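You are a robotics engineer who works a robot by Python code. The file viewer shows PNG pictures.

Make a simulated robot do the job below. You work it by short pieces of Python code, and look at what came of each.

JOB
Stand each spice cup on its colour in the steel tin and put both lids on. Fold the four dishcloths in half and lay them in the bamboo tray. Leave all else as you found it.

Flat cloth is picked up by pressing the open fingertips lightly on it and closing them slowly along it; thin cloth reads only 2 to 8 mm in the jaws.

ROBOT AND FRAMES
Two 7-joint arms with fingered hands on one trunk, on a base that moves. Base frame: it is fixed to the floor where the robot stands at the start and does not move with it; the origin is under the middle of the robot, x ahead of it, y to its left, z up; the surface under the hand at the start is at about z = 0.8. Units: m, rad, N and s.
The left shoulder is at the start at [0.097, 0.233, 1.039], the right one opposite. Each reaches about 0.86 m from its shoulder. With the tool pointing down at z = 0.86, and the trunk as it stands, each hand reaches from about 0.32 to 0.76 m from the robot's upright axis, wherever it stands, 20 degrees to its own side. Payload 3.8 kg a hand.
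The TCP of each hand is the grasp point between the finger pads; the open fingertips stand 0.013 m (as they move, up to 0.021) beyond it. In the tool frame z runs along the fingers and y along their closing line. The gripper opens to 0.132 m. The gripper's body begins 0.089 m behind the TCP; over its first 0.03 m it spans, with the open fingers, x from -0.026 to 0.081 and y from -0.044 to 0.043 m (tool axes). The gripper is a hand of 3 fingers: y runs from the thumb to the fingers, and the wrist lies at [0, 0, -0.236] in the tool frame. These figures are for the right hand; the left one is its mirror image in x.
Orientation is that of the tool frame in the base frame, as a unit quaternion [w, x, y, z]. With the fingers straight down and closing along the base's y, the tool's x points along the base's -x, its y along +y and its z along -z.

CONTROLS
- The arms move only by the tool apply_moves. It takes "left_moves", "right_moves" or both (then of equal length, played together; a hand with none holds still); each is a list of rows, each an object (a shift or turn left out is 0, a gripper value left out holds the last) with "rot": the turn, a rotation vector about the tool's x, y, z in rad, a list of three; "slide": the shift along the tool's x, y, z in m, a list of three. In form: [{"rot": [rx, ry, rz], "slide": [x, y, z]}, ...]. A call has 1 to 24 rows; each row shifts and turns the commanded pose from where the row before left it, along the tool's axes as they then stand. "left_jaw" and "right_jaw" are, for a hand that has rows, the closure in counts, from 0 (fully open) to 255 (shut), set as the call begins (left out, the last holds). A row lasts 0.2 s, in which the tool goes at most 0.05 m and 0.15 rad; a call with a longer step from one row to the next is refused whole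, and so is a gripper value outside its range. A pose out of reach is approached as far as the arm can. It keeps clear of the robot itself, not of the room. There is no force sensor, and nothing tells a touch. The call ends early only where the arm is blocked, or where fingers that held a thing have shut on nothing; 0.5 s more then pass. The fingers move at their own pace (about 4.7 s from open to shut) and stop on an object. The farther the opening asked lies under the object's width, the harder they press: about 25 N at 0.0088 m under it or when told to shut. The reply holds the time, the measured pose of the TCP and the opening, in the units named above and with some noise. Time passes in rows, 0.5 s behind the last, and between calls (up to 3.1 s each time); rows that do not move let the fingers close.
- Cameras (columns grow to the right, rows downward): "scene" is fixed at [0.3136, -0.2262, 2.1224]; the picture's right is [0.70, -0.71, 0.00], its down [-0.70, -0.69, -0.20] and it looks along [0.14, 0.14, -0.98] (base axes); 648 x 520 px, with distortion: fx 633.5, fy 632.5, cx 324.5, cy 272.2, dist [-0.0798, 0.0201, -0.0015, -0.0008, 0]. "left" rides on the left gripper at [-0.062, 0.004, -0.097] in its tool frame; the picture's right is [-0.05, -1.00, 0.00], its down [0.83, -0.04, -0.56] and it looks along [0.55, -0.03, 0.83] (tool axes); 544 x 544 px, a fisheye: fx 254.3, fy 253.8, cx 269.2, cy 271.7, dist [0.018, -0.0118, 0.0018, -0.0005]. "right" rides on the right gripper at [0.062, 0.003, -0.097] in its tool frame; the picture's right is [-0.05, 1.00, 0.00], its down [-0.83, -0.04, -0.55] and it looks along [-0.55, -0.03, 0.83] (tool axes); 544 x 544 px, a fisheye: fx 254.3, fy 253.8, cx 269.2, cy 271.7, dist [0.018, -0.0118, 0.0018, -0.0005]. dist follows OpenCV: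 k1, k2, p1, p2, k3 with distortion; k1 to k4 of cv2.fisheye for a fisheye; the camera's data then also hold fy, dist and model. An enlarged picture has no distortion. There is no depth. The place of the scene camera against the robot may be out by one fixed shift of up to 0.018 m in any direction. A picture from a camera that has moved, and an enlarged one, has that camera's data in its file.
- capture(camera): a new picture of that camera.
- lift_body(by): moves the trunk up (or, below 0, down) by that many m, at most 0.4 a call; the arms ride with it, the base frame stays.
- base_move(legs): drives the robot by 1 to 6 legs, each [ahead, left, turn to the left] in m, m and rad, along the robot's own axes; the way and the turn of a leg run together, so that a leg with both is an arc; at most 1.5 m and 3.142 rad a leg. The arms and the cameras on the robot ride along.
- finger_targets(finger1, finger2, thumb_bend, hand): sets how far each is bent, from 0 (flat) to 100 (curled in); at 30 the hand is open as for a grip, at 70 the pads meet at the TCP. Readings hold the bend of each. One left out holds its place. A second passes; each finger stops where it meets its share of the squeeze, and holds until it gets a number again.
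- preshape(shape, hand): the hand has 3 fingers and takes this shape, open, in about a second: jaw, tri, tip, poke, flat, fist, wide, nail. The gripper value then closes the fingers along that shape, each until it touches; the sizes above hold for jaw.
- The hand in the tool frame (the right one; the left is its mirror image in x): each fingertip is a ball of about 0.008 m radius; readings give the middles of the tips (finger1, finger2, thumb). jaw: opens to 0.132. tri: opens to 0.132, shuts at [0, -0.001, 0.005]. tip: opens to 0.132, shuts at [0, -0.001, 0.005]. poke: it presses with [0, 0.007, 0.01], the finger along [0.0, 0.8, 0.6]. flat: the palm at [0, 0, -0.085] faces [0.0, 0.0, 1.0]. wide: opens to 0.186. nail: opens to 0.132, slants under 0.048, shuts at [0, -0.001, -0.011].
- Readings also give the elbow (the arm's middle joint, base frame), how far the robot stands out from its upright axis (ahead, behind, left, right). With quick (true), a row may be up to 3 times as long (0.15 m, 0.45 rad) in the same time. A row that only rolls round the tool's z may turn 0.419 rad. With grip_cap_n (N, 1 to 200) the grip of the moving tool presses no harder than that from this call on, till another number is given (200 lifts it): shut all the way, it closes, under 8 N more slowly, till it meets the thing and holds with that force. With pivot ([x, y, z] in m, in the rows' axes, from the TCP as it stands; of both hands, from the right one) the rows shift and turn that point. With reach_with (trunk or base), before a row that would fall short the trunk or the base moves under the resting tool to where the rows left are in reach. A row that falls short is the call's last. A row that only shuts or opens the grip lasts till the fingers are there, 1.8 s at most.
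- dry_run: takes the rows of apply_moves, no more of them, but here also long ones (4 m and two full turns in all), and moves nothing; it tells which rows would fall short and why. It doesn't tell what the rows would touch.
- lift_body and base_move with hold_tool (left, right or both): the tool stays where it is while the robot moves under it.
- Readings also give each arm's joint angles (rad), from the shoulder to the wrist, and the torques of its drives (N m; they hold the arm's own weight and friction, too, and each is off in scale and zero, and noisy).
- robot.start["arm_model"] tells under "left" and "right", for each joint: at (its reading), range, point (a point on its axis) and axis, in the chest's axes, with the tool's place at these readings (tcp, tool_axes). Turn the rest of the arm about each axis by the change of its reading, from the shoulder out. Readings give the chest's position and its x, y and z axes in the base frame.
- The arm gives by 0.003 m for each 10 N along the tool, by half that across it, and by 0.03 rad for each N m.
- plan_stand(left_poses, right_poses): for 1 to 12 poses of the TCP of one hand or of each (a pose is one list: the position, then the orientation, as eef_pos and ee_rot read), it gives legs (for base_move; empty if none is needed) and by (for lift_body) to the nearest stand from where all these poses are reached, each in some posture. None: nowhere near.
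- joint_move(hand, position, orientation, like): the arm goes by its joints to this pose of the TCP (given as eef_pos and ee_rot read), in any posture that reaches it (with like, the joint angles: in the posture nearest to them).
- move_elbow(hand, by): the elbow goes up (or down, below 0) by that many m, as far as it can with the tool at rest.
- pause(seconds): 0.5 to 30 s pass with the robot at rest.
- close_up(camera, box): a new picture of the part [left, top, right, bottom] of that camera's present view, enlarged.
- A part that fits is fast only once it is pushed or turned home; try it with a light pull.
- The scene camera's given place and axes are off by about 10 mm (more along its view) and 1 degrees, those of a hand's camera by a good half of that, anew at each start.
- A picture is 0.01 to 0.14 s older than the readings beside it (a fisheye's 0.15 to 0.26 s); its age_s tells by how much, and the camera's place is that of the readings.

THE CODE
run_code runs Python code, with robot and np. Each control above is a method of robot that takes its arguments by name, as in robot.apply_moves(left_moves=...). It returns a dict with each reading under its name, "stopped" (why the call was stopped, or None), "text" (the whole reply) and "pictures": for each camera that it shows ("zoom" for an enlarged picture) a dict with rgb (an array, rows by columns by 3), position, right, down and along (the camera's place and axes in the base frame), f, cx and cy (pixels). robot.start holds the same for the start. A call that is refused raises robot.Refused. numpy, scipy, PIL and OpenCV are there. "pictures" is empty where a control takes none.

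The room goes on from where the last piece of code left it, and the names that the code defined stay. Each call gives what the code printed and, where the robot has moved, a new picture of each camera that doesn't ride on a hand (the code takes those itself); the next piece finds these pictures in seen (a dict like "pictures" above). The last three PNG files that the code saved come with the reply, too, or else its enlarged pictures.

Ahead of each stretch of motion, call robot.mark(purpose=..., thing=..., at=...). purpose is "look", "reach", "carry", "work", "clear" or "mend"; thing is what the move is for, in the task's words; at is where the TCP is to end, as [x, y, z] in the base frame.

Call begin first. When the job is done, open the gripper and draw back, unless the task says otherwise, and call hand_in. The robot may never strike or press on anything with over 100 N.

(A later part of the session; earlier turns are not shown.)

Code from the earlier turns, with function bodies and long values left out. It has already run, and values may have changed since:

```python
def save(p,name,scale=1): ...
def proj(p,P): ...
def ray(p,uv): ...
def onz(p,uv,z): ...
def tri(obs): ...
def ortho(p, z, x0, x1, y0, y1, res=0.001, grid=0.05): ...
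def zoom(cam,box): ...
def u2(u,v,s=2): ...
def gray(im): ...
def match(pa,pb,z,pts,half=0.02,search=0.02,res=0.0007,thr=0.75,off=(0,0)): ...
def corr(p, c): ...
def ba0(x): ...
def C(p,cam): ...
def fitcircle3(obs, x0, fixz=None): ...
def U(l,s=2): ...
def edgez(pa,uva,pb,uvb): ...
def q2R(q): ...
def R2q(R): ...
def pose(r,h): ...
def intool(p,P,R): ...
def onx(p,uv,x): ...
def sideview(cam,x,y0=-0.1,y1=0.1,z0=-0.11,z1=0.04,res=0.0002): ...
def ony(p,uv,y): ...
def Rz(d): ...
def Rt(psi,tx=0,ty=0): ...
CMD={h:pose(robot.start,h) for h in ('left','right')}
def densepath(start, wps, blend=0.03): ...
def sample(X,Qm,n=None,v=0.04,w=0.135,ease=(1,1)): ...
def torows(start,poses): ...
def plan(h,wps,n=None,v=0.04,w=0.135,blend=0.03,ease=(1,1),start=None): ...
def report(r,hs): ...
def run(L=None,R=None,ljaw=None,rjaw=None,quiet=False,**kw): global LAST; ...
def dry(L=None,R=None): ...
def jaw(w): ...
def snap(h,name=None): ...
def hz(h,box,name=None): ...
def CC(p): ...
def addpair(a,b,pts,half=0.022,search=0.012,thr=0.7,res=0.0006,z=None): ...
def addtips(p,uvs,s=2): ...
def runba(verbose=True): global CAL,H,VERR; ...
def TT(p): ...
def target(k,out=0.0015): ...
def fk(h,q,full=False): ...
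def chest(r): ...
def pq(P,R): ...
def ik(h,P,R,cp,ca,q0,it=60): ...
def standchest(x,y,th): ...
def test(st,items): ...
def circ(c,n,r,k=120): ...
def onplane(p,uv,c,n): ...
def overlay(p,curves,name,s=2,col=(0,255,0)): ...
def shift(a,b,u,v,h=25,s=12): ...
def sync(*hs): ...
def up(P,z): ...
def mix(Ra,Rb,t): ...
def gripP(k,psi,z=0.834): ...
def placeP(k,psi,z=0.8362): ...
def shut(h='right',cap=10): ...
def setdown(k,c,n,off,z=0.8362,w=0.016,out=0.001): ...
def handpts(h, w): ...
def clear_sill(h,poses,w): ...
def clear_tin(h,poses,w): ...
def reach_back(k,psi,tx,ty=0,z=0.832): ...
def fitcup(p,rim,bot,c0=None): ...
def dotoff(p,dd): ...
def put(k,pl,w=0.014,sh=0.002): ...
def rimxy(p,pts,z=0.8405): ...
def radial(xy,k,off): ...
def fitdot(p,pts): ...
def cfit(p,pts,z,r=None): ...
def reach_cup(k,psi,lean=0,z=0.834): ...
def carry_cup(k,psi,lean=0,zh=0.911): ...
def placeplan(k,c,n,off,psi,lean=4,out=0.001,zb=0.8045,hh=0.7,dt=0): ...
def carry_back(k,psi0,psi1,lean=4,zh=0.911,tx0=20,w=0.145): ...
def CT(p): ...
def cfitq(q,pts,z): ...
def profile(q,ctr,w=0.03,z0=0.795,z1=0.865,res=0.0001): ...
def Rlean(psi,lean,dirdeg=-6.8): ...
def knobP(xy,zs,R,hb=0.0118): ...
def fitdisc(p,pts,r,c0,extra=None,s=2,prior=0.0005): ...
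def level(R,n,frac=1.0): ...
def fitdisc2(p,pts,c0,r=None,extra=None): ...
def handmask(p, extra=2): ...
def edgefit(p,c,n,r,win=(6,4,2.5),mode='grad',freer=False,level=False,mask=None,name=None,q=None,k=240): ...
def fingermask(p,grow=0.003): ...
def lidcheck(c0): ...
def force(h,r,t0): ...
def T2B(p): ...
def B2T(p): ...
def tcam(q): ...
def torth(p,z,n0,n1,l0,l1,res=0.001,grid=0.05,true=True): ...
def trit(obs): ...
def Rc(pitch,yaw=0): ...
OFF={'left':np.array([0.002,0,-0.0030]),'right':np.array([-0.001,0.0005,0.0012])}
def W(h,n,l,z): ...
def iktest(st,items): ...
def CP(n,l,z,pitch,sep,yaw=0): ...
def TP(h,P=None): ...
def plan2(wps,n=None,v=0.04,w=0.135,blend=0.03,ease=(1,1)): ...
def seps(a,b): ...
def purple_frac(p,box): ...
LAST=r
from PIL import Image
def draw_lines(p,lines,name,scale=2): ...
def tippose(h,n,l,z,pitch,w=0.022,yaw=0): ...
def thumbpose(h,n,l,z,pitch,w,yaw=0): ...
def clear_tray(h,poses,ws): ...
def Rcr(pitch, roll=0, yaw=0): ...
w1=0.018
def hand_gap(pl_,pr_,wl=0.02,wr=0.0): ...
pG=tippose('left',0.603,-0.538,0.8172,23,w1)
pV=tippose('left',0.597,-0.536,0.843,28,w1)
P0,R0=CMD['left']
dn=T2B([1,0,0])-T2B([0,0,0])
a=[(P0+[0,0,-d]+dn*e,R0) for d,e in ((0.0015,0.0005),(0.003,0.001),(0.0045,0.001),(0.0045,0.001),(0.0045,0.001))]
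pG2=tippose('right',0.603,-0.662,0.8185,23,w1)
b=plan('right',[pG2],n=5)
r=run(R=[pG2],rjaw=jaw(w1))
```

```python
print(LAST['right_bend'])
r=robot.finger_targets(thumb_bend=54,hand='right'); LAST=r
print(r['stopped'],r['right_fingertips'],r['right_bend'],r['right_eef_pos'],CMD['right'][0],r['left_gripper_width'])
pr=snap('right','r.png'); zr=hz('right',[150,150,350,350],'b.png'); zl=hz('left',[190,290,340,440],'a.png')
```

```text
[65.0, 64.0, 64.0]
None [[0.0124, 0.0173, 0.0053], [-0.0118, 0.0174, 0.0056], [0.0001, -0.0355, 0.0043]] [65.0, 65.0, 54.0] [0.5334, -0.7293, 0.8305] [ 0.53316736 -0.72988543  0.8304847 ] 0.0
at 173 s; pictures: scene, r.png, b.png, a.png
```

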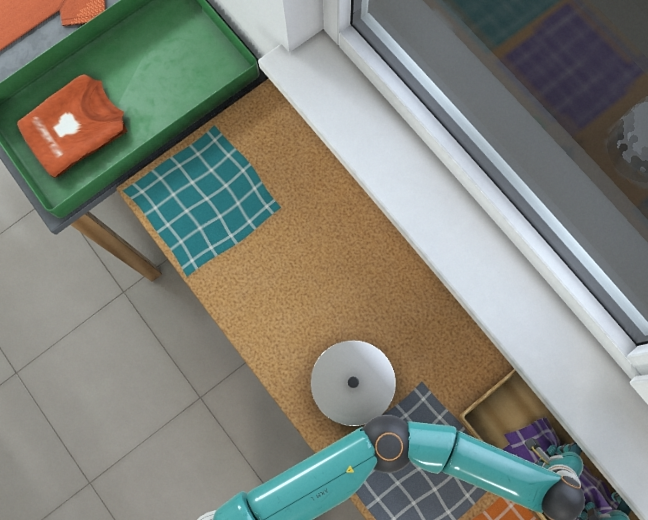

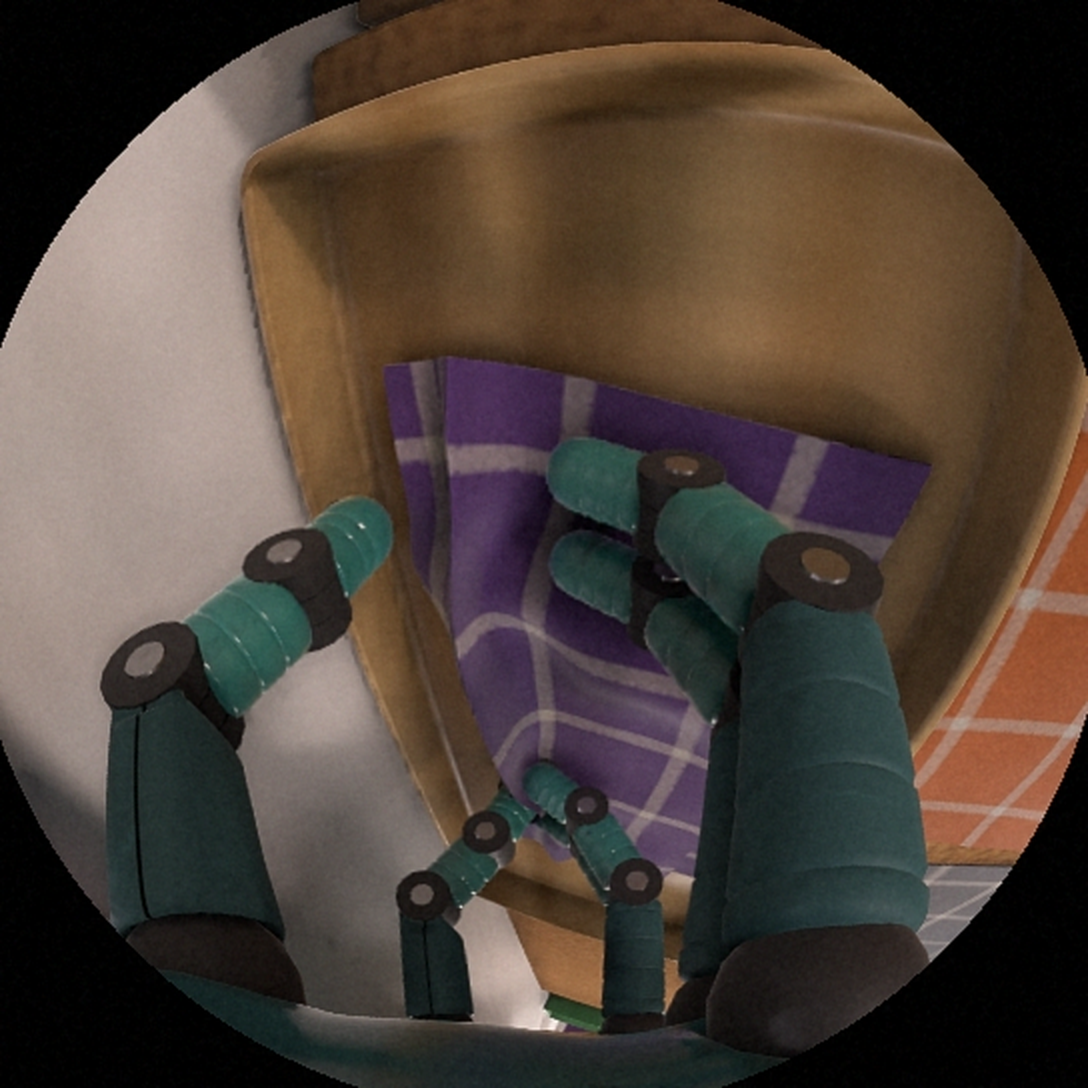

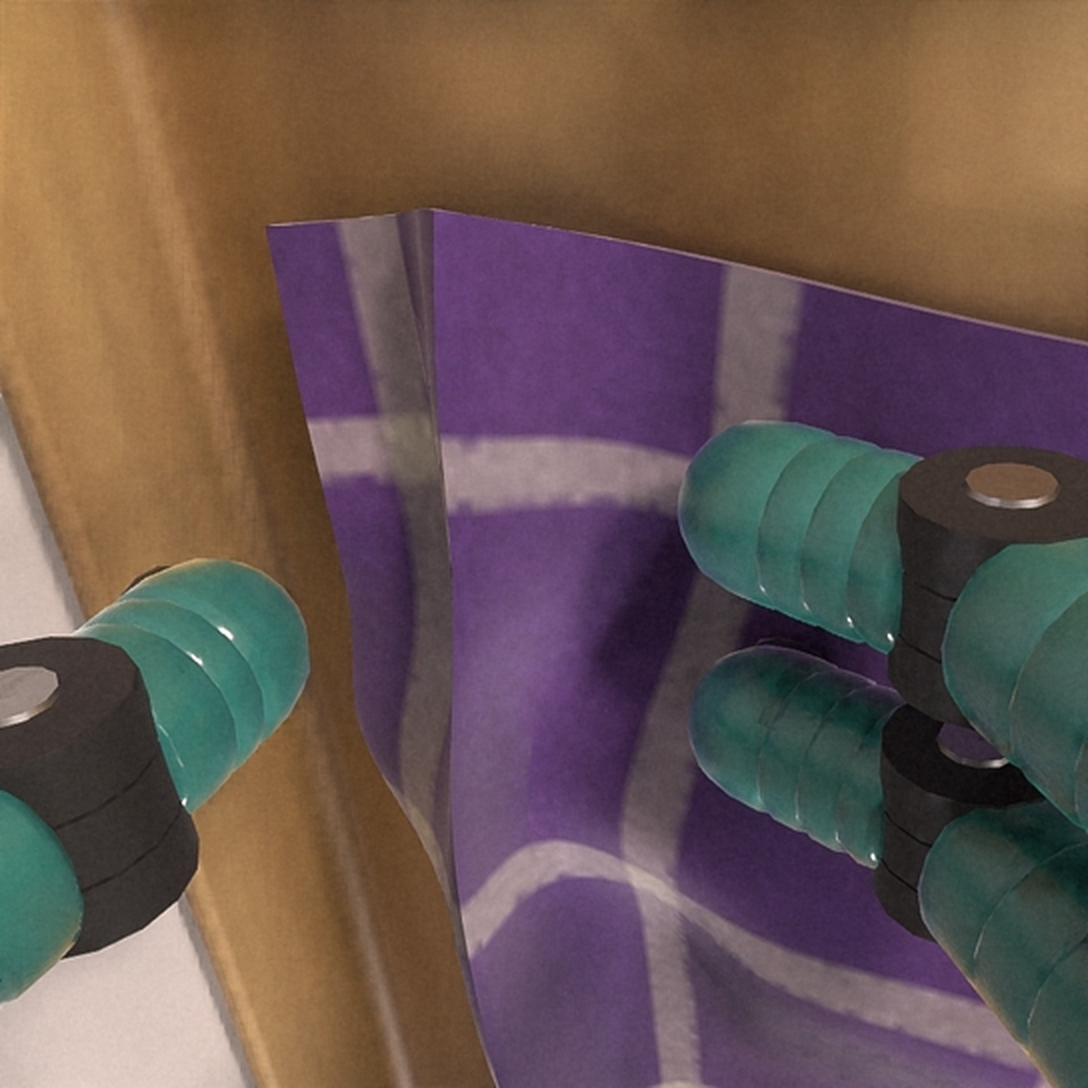

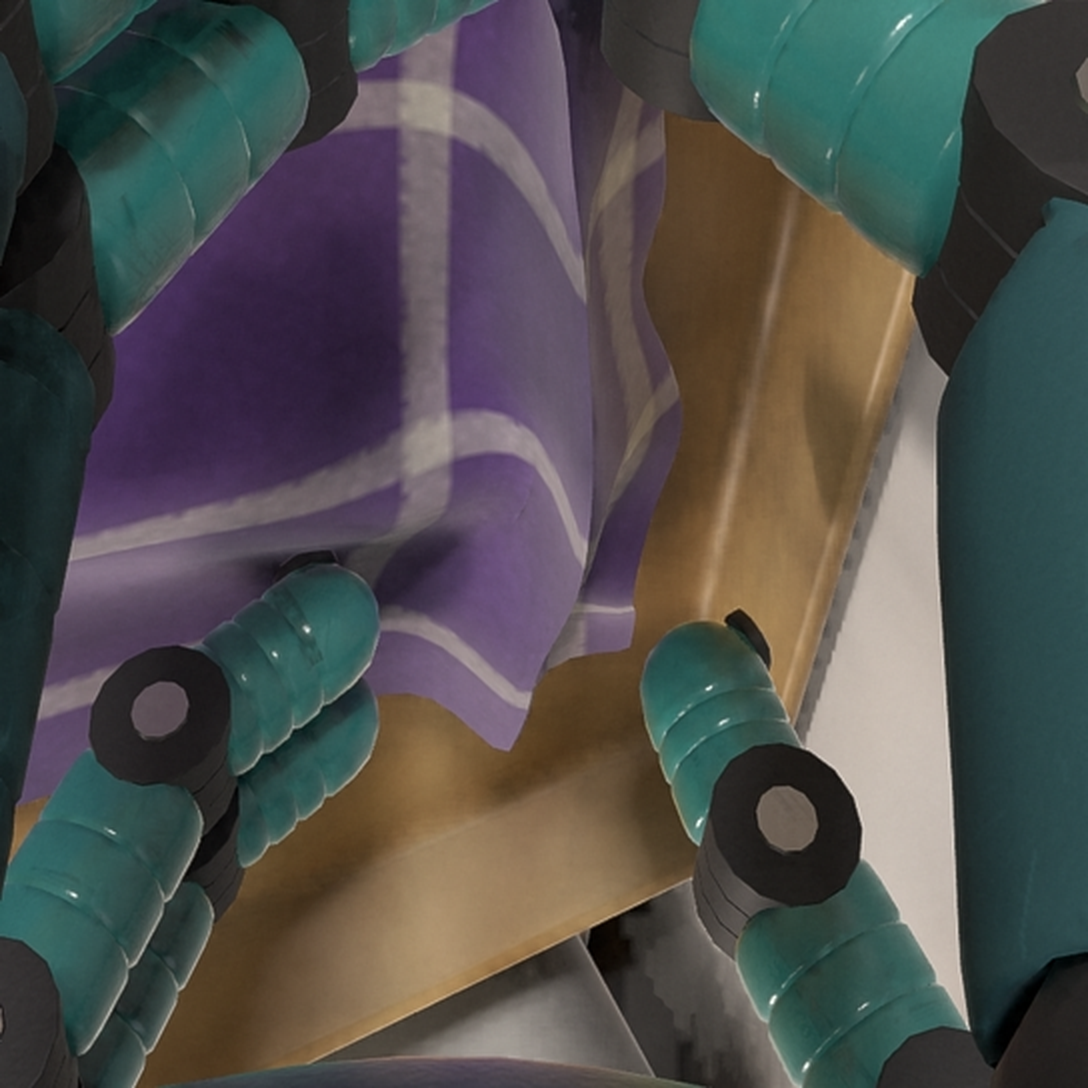

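```python
P0,R0=CMD['right']
b=[(P0+[0,0,-d]+dn*e,R0) for d,e in ((0.001,0.0005),(0.002,0.001),(0.0035,0.0015),(0.0045,0.002),(0.005,0.002),(0.005,0.002),(0.005,0.002))]
r=run(R=b,rjaw=255,grip_cap_n=25)
print(r['right_fingertips'],r['right_bend'])
pr=snap('right','r.png'); zr=hz('right',[150,150,350,350],'b.png'); zl=hz('left',[190,290,340,440],'a.png')
```

```text
7 rows
right pos [ 0.5354 -0.7302  0.8255] err [ 0.0002 -0.0001  0.    ] rerr [ 0.001 -0.001 -0.001] w 0.0 q [2.063, 1.094, -1.478, 1.555, 1.379, -1.208, -2.145]
t 175.2 stopped None chest [-0.0608, -0.4772, 1.0304]
[[0.0122, 0.0018, 0.0055], [-0.0121, 0.0024, 0.0056], [0.0002, -0.0132, 0.006]] [72.0, 72.0, 69.0]
at 175 s; pictures: scene, r.png, b.png, a.png
```

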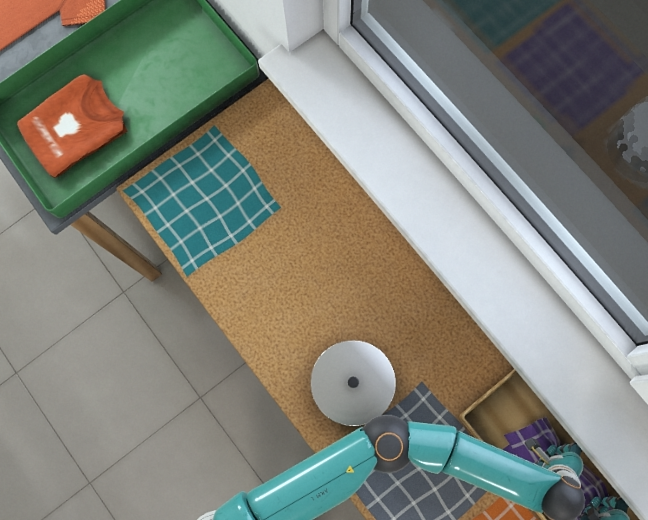

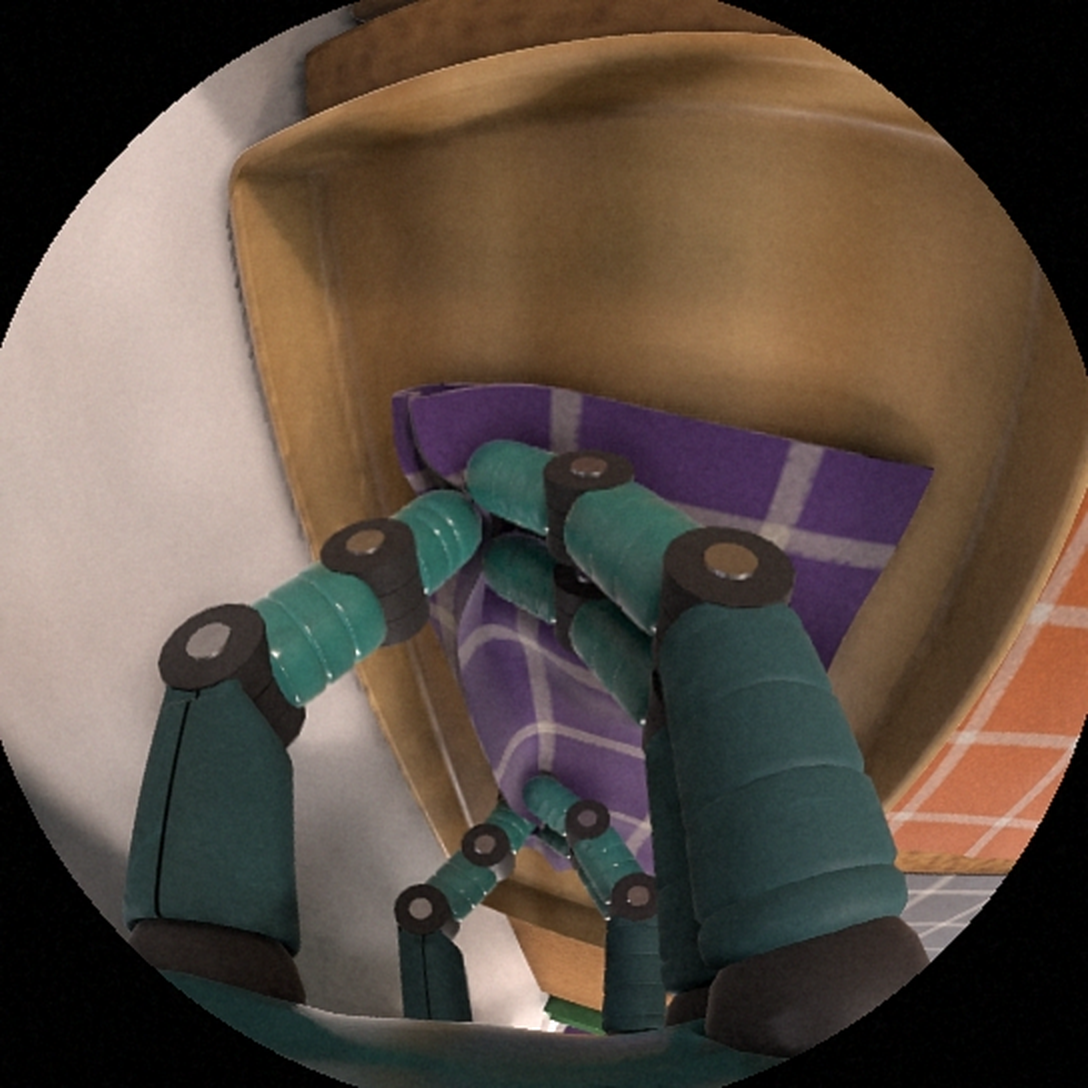

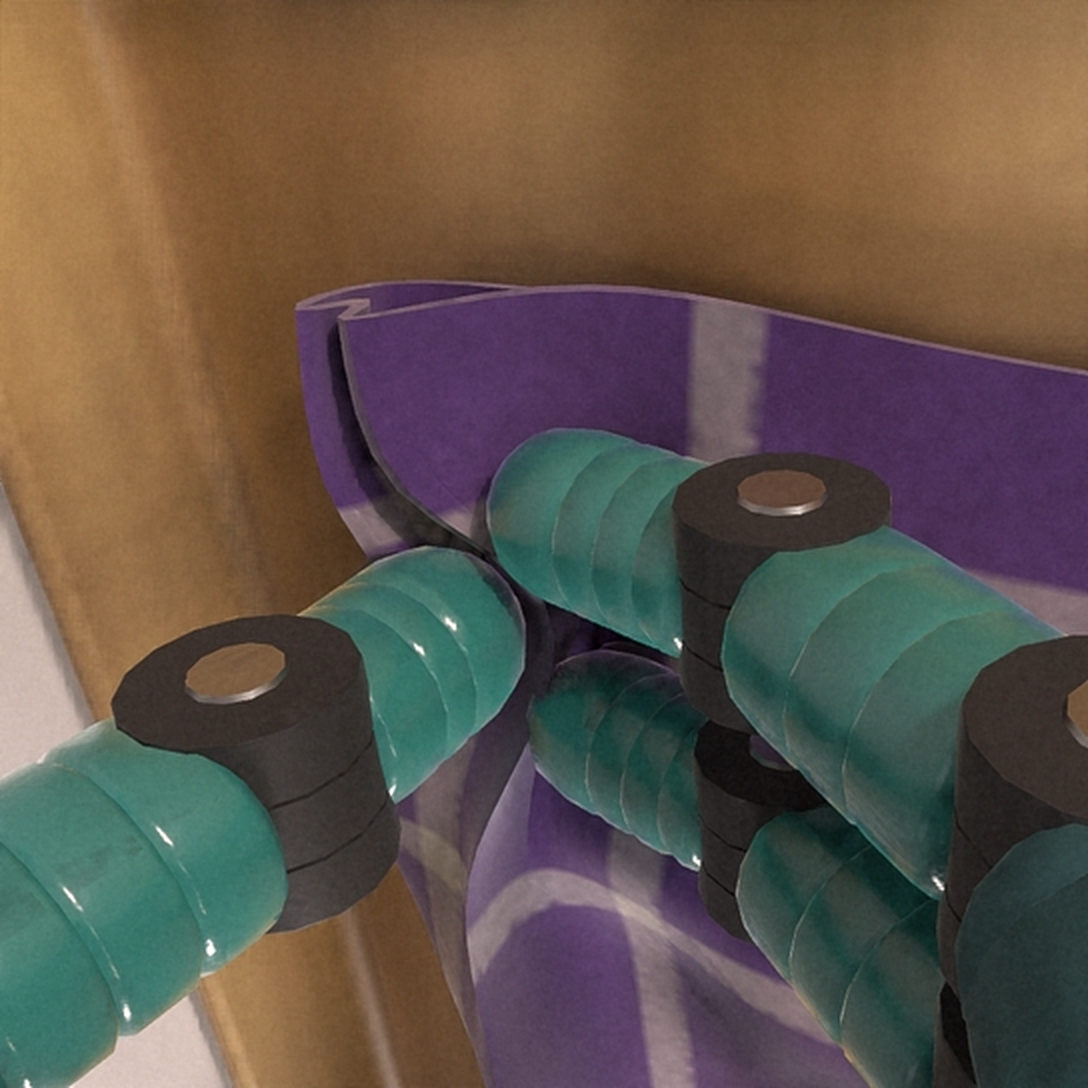

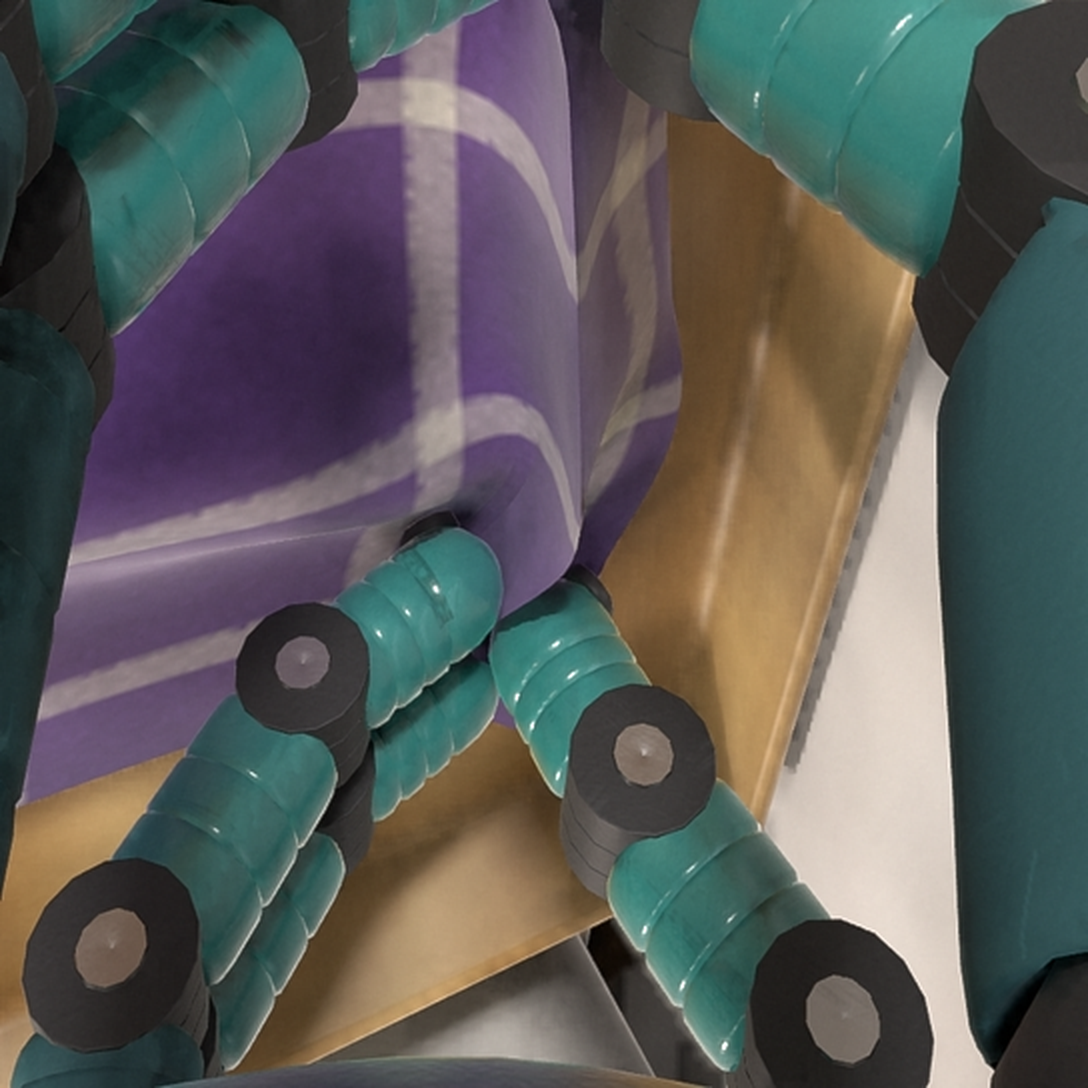

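```python
print(TP('left'),TP('right'))
SEP2=0.127; LC2=-0.595
wp=[CP(0.595,-0.599,0.865,28,0.125),CP(0.545,LC2,0.935,28,SEP2),CP(0.475,LC2,0.982,26,SEP2)]
a,b=plan2(wp,v=0.022,blend=0.03)
print(len(a),clear_sill('left',a,0.0),clear_sill('right',b,0.0),seps(a,b))
robot.mark(purpose='mend',thing='purple dishcloth',at=list(map(float,b[-1][0])))
r=dry(L=a,R=b)
if 'every row' in r['text'] and min(clear_sill('left',a,0.0).min(),clear_sill('right',b,0.0).min())>=12:
    r=run(L=a,R=b)
    pl=snap('left','l.png'); pr=snap('right','r.png'); z=zoom('scene',[450,390,630,520]); z['hand']='scene'; save(z,'z.png',1.5)
```

```text
[ 0.61789029 -0.538       0.8234847 ] [ 0.61889029 -0.662       0.8242847 ]
12 [ 19  22  18  16  27  39  53  71  90 109 123 130] [ 20  20  17  18  30  42  57  75  94 113 127 134] [124.2 124.6 125.  125.5 126.  126.5 126.8 127.  127.  127.  127.  127. ]
every row is in reach
left fingertips at the last pose, as now bent (base frame): [[0.411, -0.572, 0.972], [0.408, -0.595, 0.972], [0.419, -0.585, 0.978]]
right fingertips at the last pose, as now bent (base frame): [[0.394, -0.721, 0.977], [0.396, -0.697, 0.977], [0.407, -0.711, 0.984]]
12 rows
left pos [ 0.4101 -0.5832  0.98  ] err [-0.0006  0.0008  0.001 ] rerr [-0.005 -0.     0.001] w 0.0 q [2.368, 0.642, -1.229, 1.67, -1.702, 1.691, 1.527]
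right pos [ 0.3931 -0.7092  0.9836] err [0.0004 0.0004 0.0004] rerr [-0.001 -0.    -0.003] w 0.0 q [2.375, 1.375, -1.358, 2.08, 1.59, -1.513, -1.887]
t 178.1 stopped None chest [-0.0604, -0.4772, 1.0293]
at 179 s; pictures: scene, l.png, r.png, z.png
```

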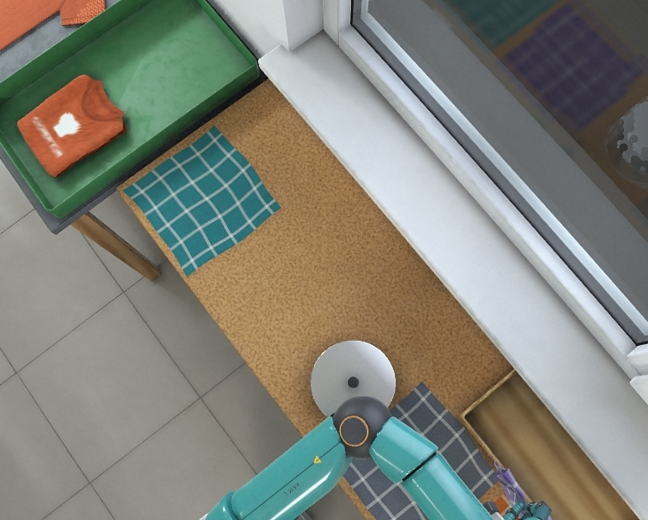

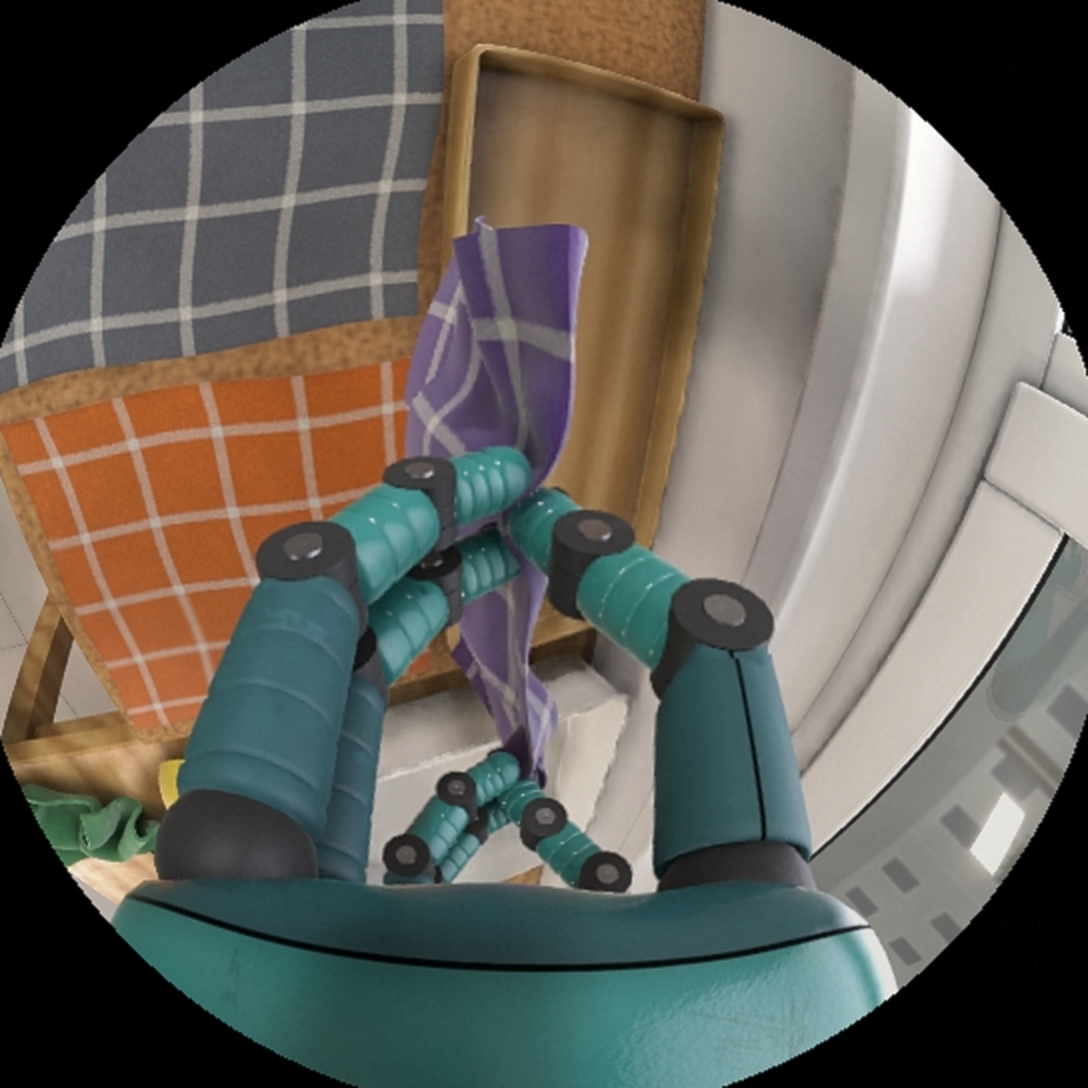

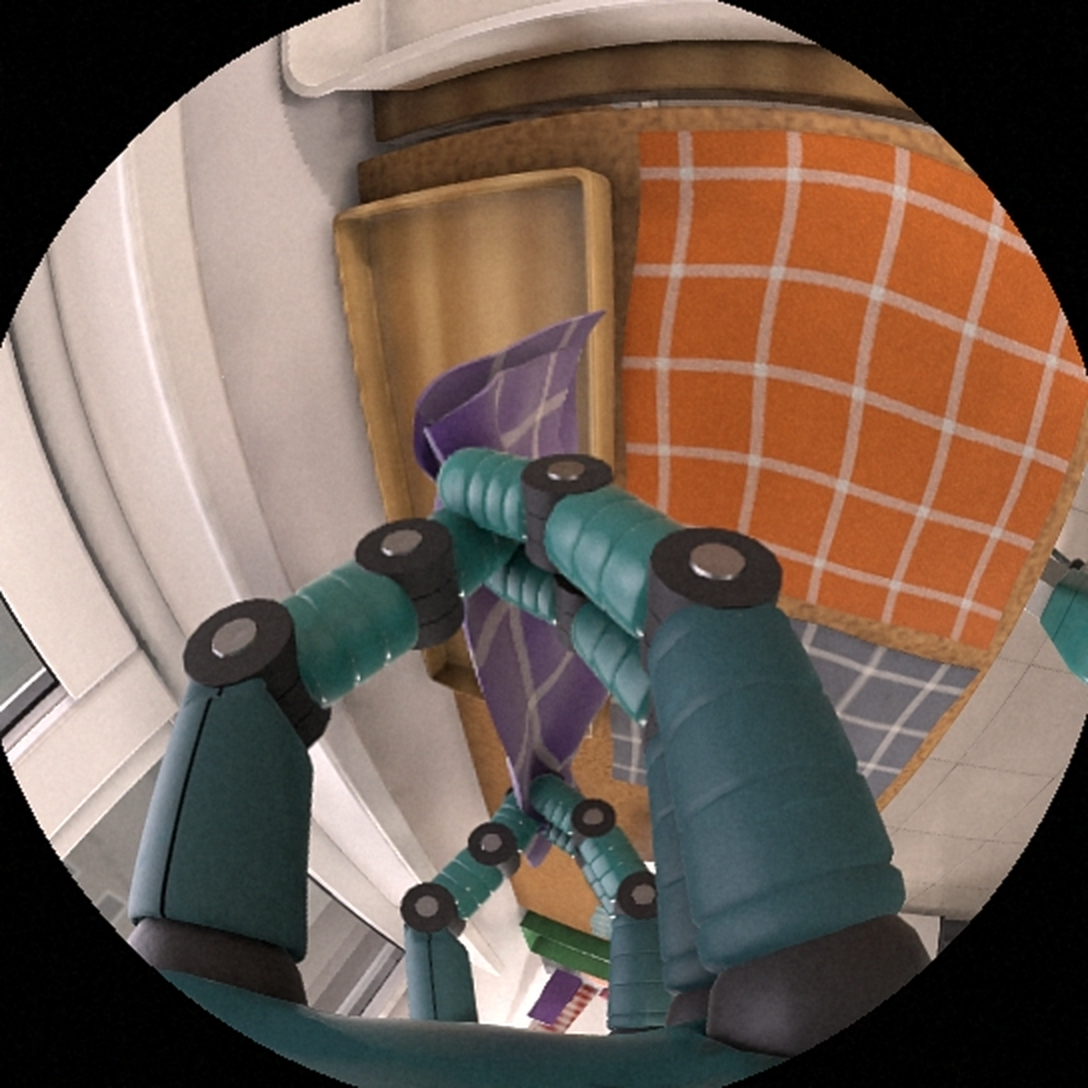

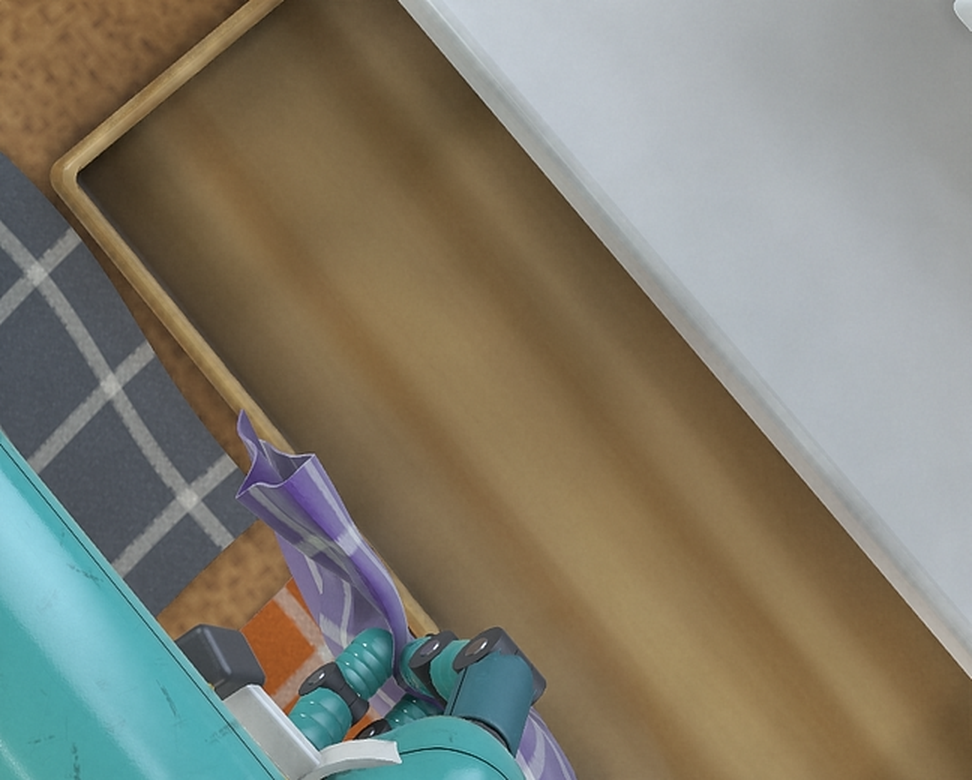

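```python
LC2=-0.574
wp=[CP(0.455,-0.584,0.955,28,SEP2),CP(0.48,LC2,0.925,32,SEP2),CP(0.545,LC2,0.888,35,SEP2),CP(0.585,LC2,0.858,36,SEP2),CP(0.607,LC2,0.840,36,SEP2)]
a,b=plan2(wp,v=0.021,blend=0.025)
print(len(a),clear_sill('left',a,0.0),clear_sill('right',b,0.0),clear_tray('left',a,[0]*len(a)))
robot.mark(purpose='carry',thing='purple dishcloth',at=list(map(float,b[-1][0])))
r=dry(L=a,R=b)
if 'every row' in r['text'] and min(clear_sill('left',a,0.0).min(),clear_sill('right',b,0.0).min())>=14:
    r=run(L=a,R=b)
    pl=snap('left','l.png'); pr=snap('right','r.png'); z=zoom('scene',[470,390,630,520]); z['hand']='scene'; save(z,'z.png',1.5)
```

```text
13 [134 140 136 124 110  94  78  62  47  37  33  34  35] [138 144 140 127 113  97  81  65  50  38  32  33  33] [136 126 108  90  74  62  53  45  37  29  21  18  20]
every row is in reach
left fingertips at the last pose, as now bent (base frame): [[0.546, -0.567, 0.83], [0.543, -0.591, 0.83], [0.552, -0.58, 0.838]]
right fingertips at the last pose, as now bent (base frame): [[0.531, -0.717, 0.842], [0.53, -0.692, 0.836], [0.533, -0.705, 0.842]]
13 rows
left pos [ 0.5442 -0.5786  0.8373] err [-0.0001  0.0002  0.0003] rerr [-0.    -0.003 -0.   ] w 0.0 q [2.122, 0.597, -1.44, 1.456, -2.11, 1.33, 1.421]
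right pos [ 0.5268 -0.7039  0.8414] err [0.0006 0.0005 0.0002] rerr [ 0.001  0.003 -0.004] w 0.0 q [2.08, 1.138, -1.517, 1.808, 1.084, -1.161, -1.833]
t 181.7 stopped None chest [-0.0606, -0.4771, 1.0308]
at 182 s; pictures: scene, l.png, r.png, z.png
```

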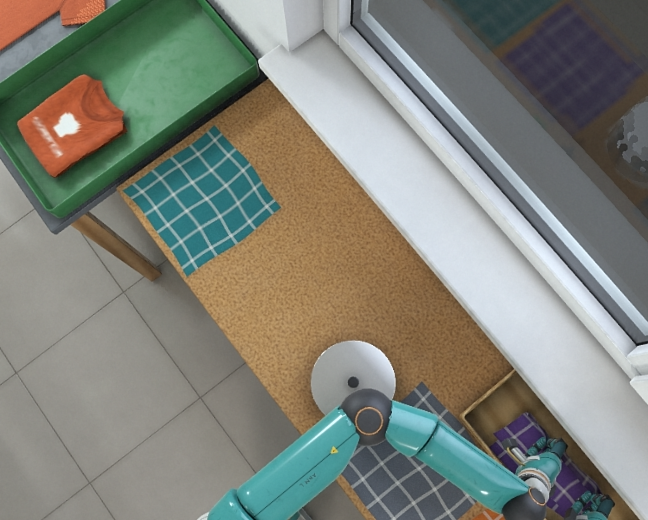

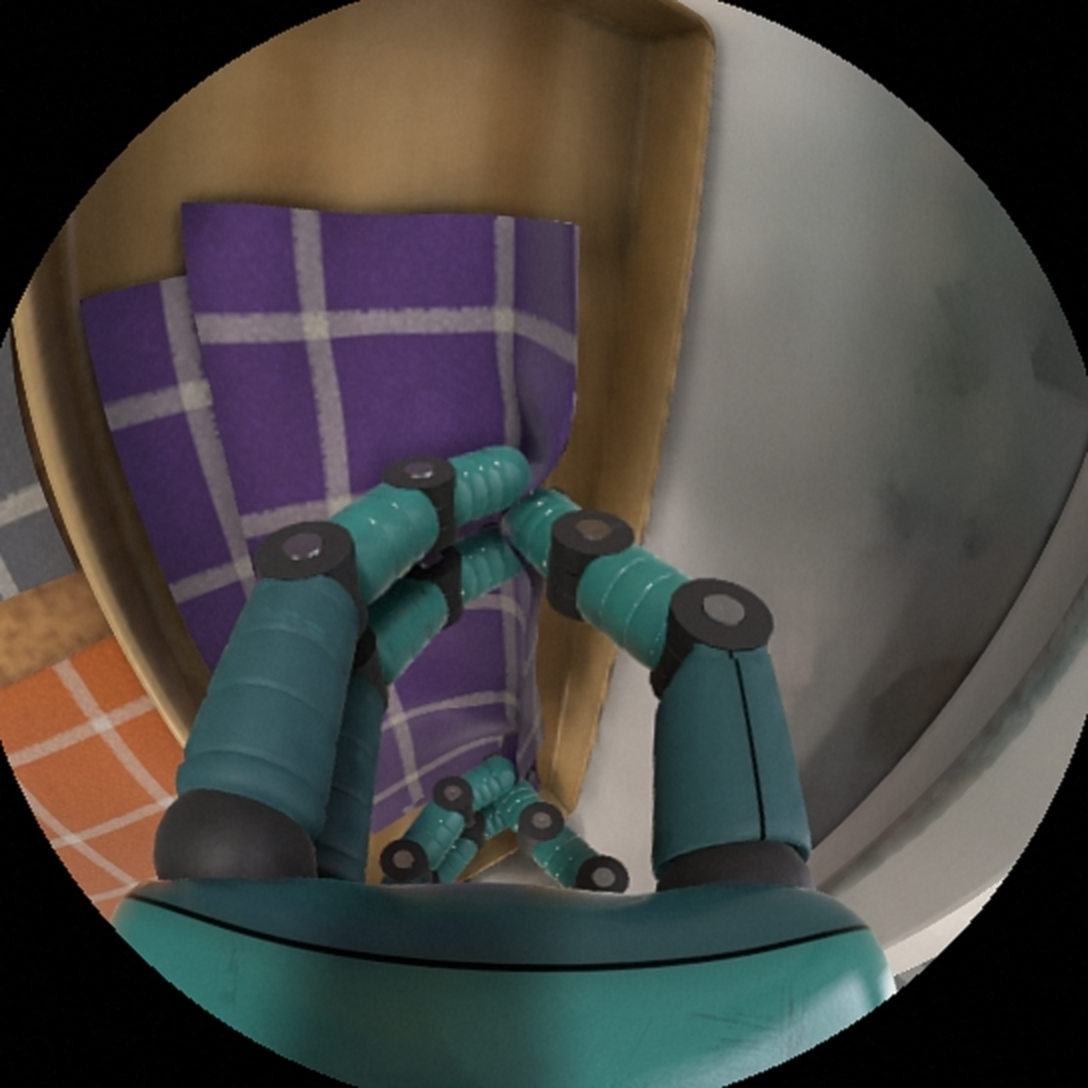

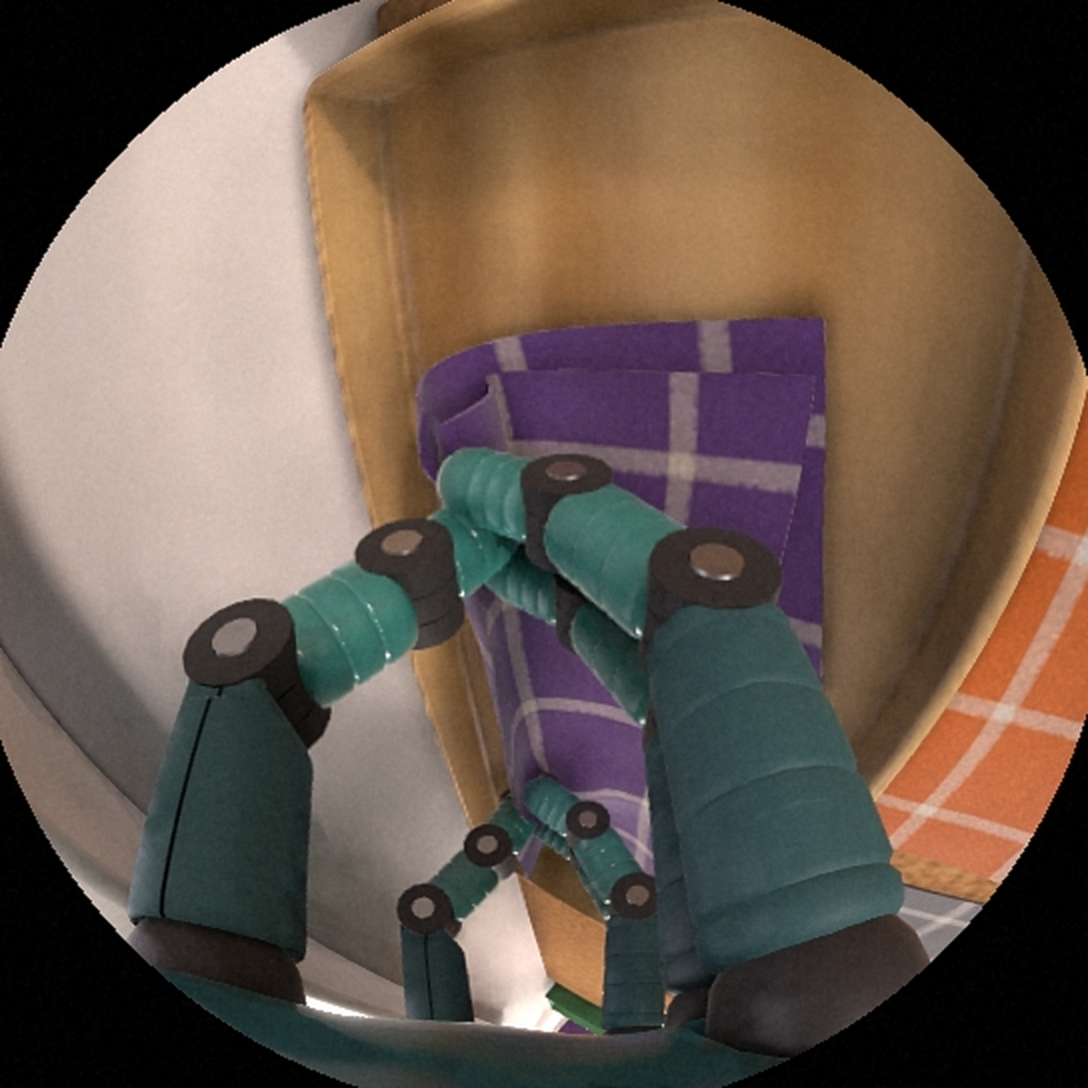

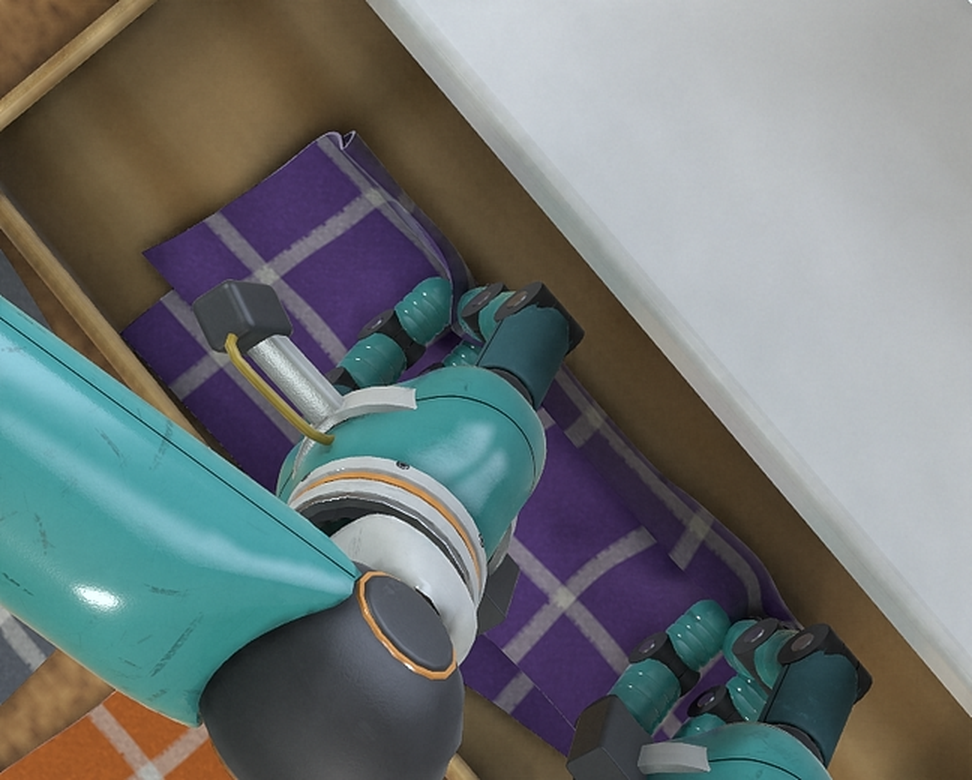

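```python
pl=snap('left','l.png'); pr=snap('right','r.png')
print(OFF, TP('left'),TP('right'))
```

```text
{'left': array([ 0.002,  0.   , -0.003]), 'right': array([-0.001 ,  0.0005,  0.0012])} [ 0.607  -0.5105  0.84  ] [ 0.607  -0.6375  0.84  ]
at 182 s; pictures: l.png, r.png
```

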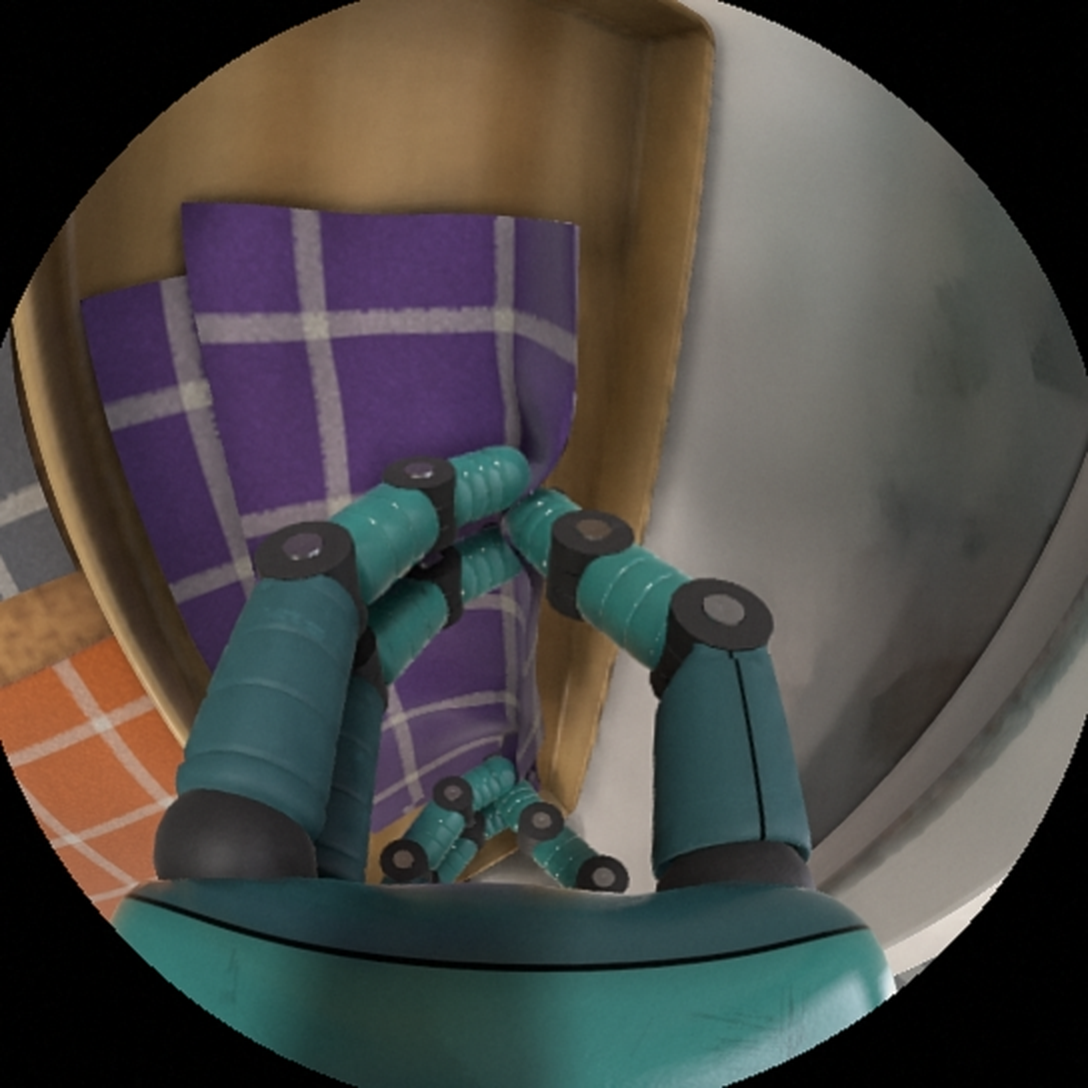

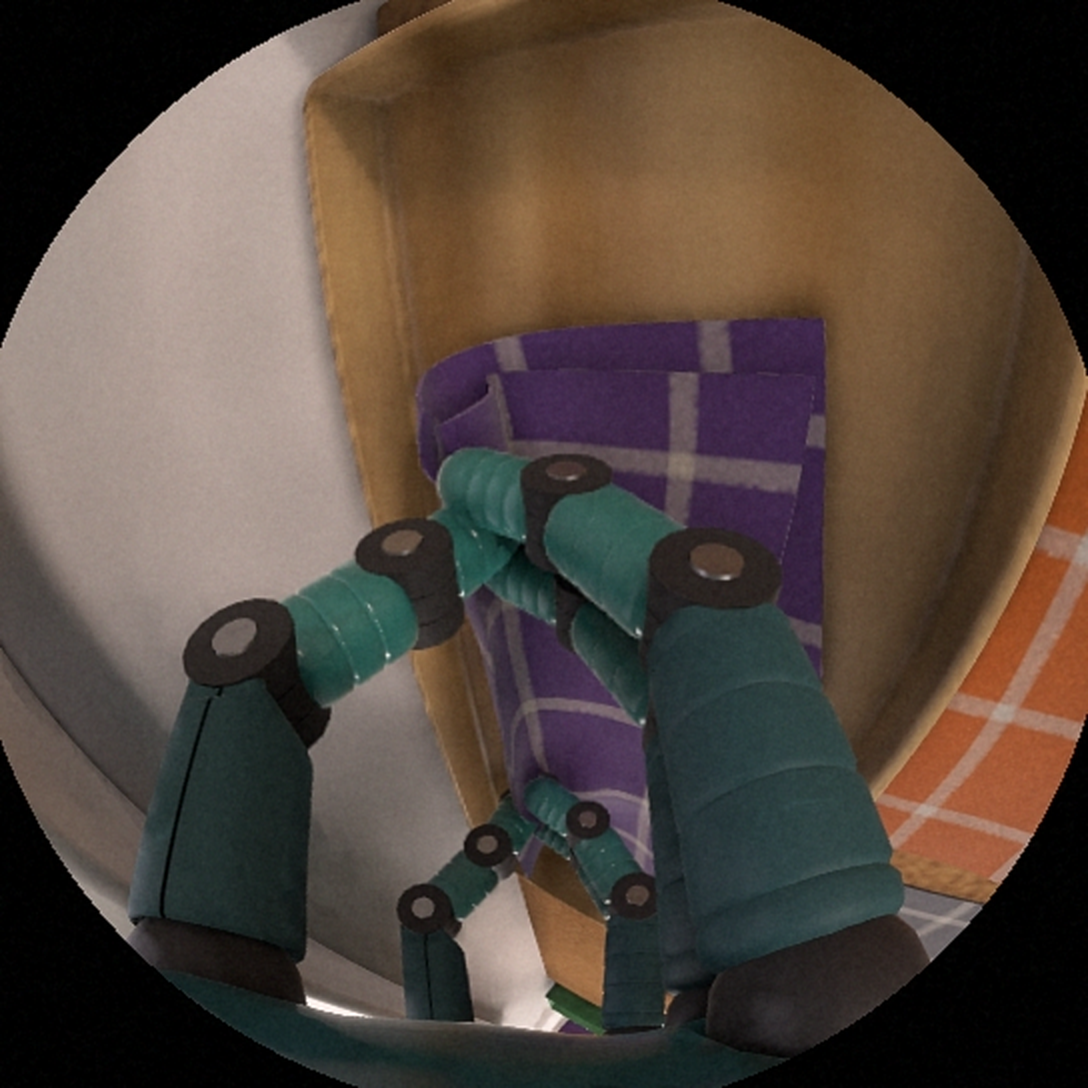

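```python
for nm,p,uv in [('L top',pl,(183,203)),('L bot',pl,(81,299)),('L crease',pl,(578,225)),('R top',pr,(816,375)),('R bot',pr,(824,319)),('R crease',pr,(420,385))]:
    for z in (0.808,0.812,0.818):
        print(nm,z,np.round(onz(tcam(CT(p)),U([uv]),z)[0],4),end='; ')
    print()
a=torth(pl,0.809,0.48,0.70,-0.76,-0.36,res=0.0005); b=torth(pr,0.809,0.48,0.70,-0.76,-0.36,res=0.0005)
Image.fromarray(np.vstack([a,b])).save('o.png')
```

```text
L top 0.808 [ 0.5456 -0.4291  0.808 ]; L top 0.812 [ 0.5457 -0.4295  0.812 ]; L top 0.818 [ 0.5457 -0.4303  0.818 ]; 
L bot 0.808 [ 0.5224 -0.4437  0.808 ]; L bot 0.812 [ 0.5233 -0.4437  0.812 ]; L bot 0.818 [ 0.5245 -0.4437  0.818 ]; 
L crease 0.808 [ 0.6467 -0.4362  0.808 ]; L crease 0.812 [ 0.6433 -0.4364  0.812 ]; L crease 0.818 [ 0.6381 -0.4368  0.818 ]; 
R top 0.808 [ 0.5541 -0.672   0.808 ]; R top 0.812 [ 0.5537 -0.673   0.812 ]; R top 0.818 [ 0.5532 -0.6744  0.818 ]; 
R bot 0.808 [ 0.5538 -0.6832  0.808 ]; R bot 0.812 [ 0.5535 -0.6837  0.812 ]; R bot 0.818 [ 0.553  -0.6845  0.818 ]; 
R crease 0.808 [ 0.6663 -0.6541  0.808 ]; R crease 0.812 [ 0.6615 -0.6557  0.812 ]; R crease 0.818 [ 0.6544 -0.6582  0.818 ];
at 182 s; pictures: o.png
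```

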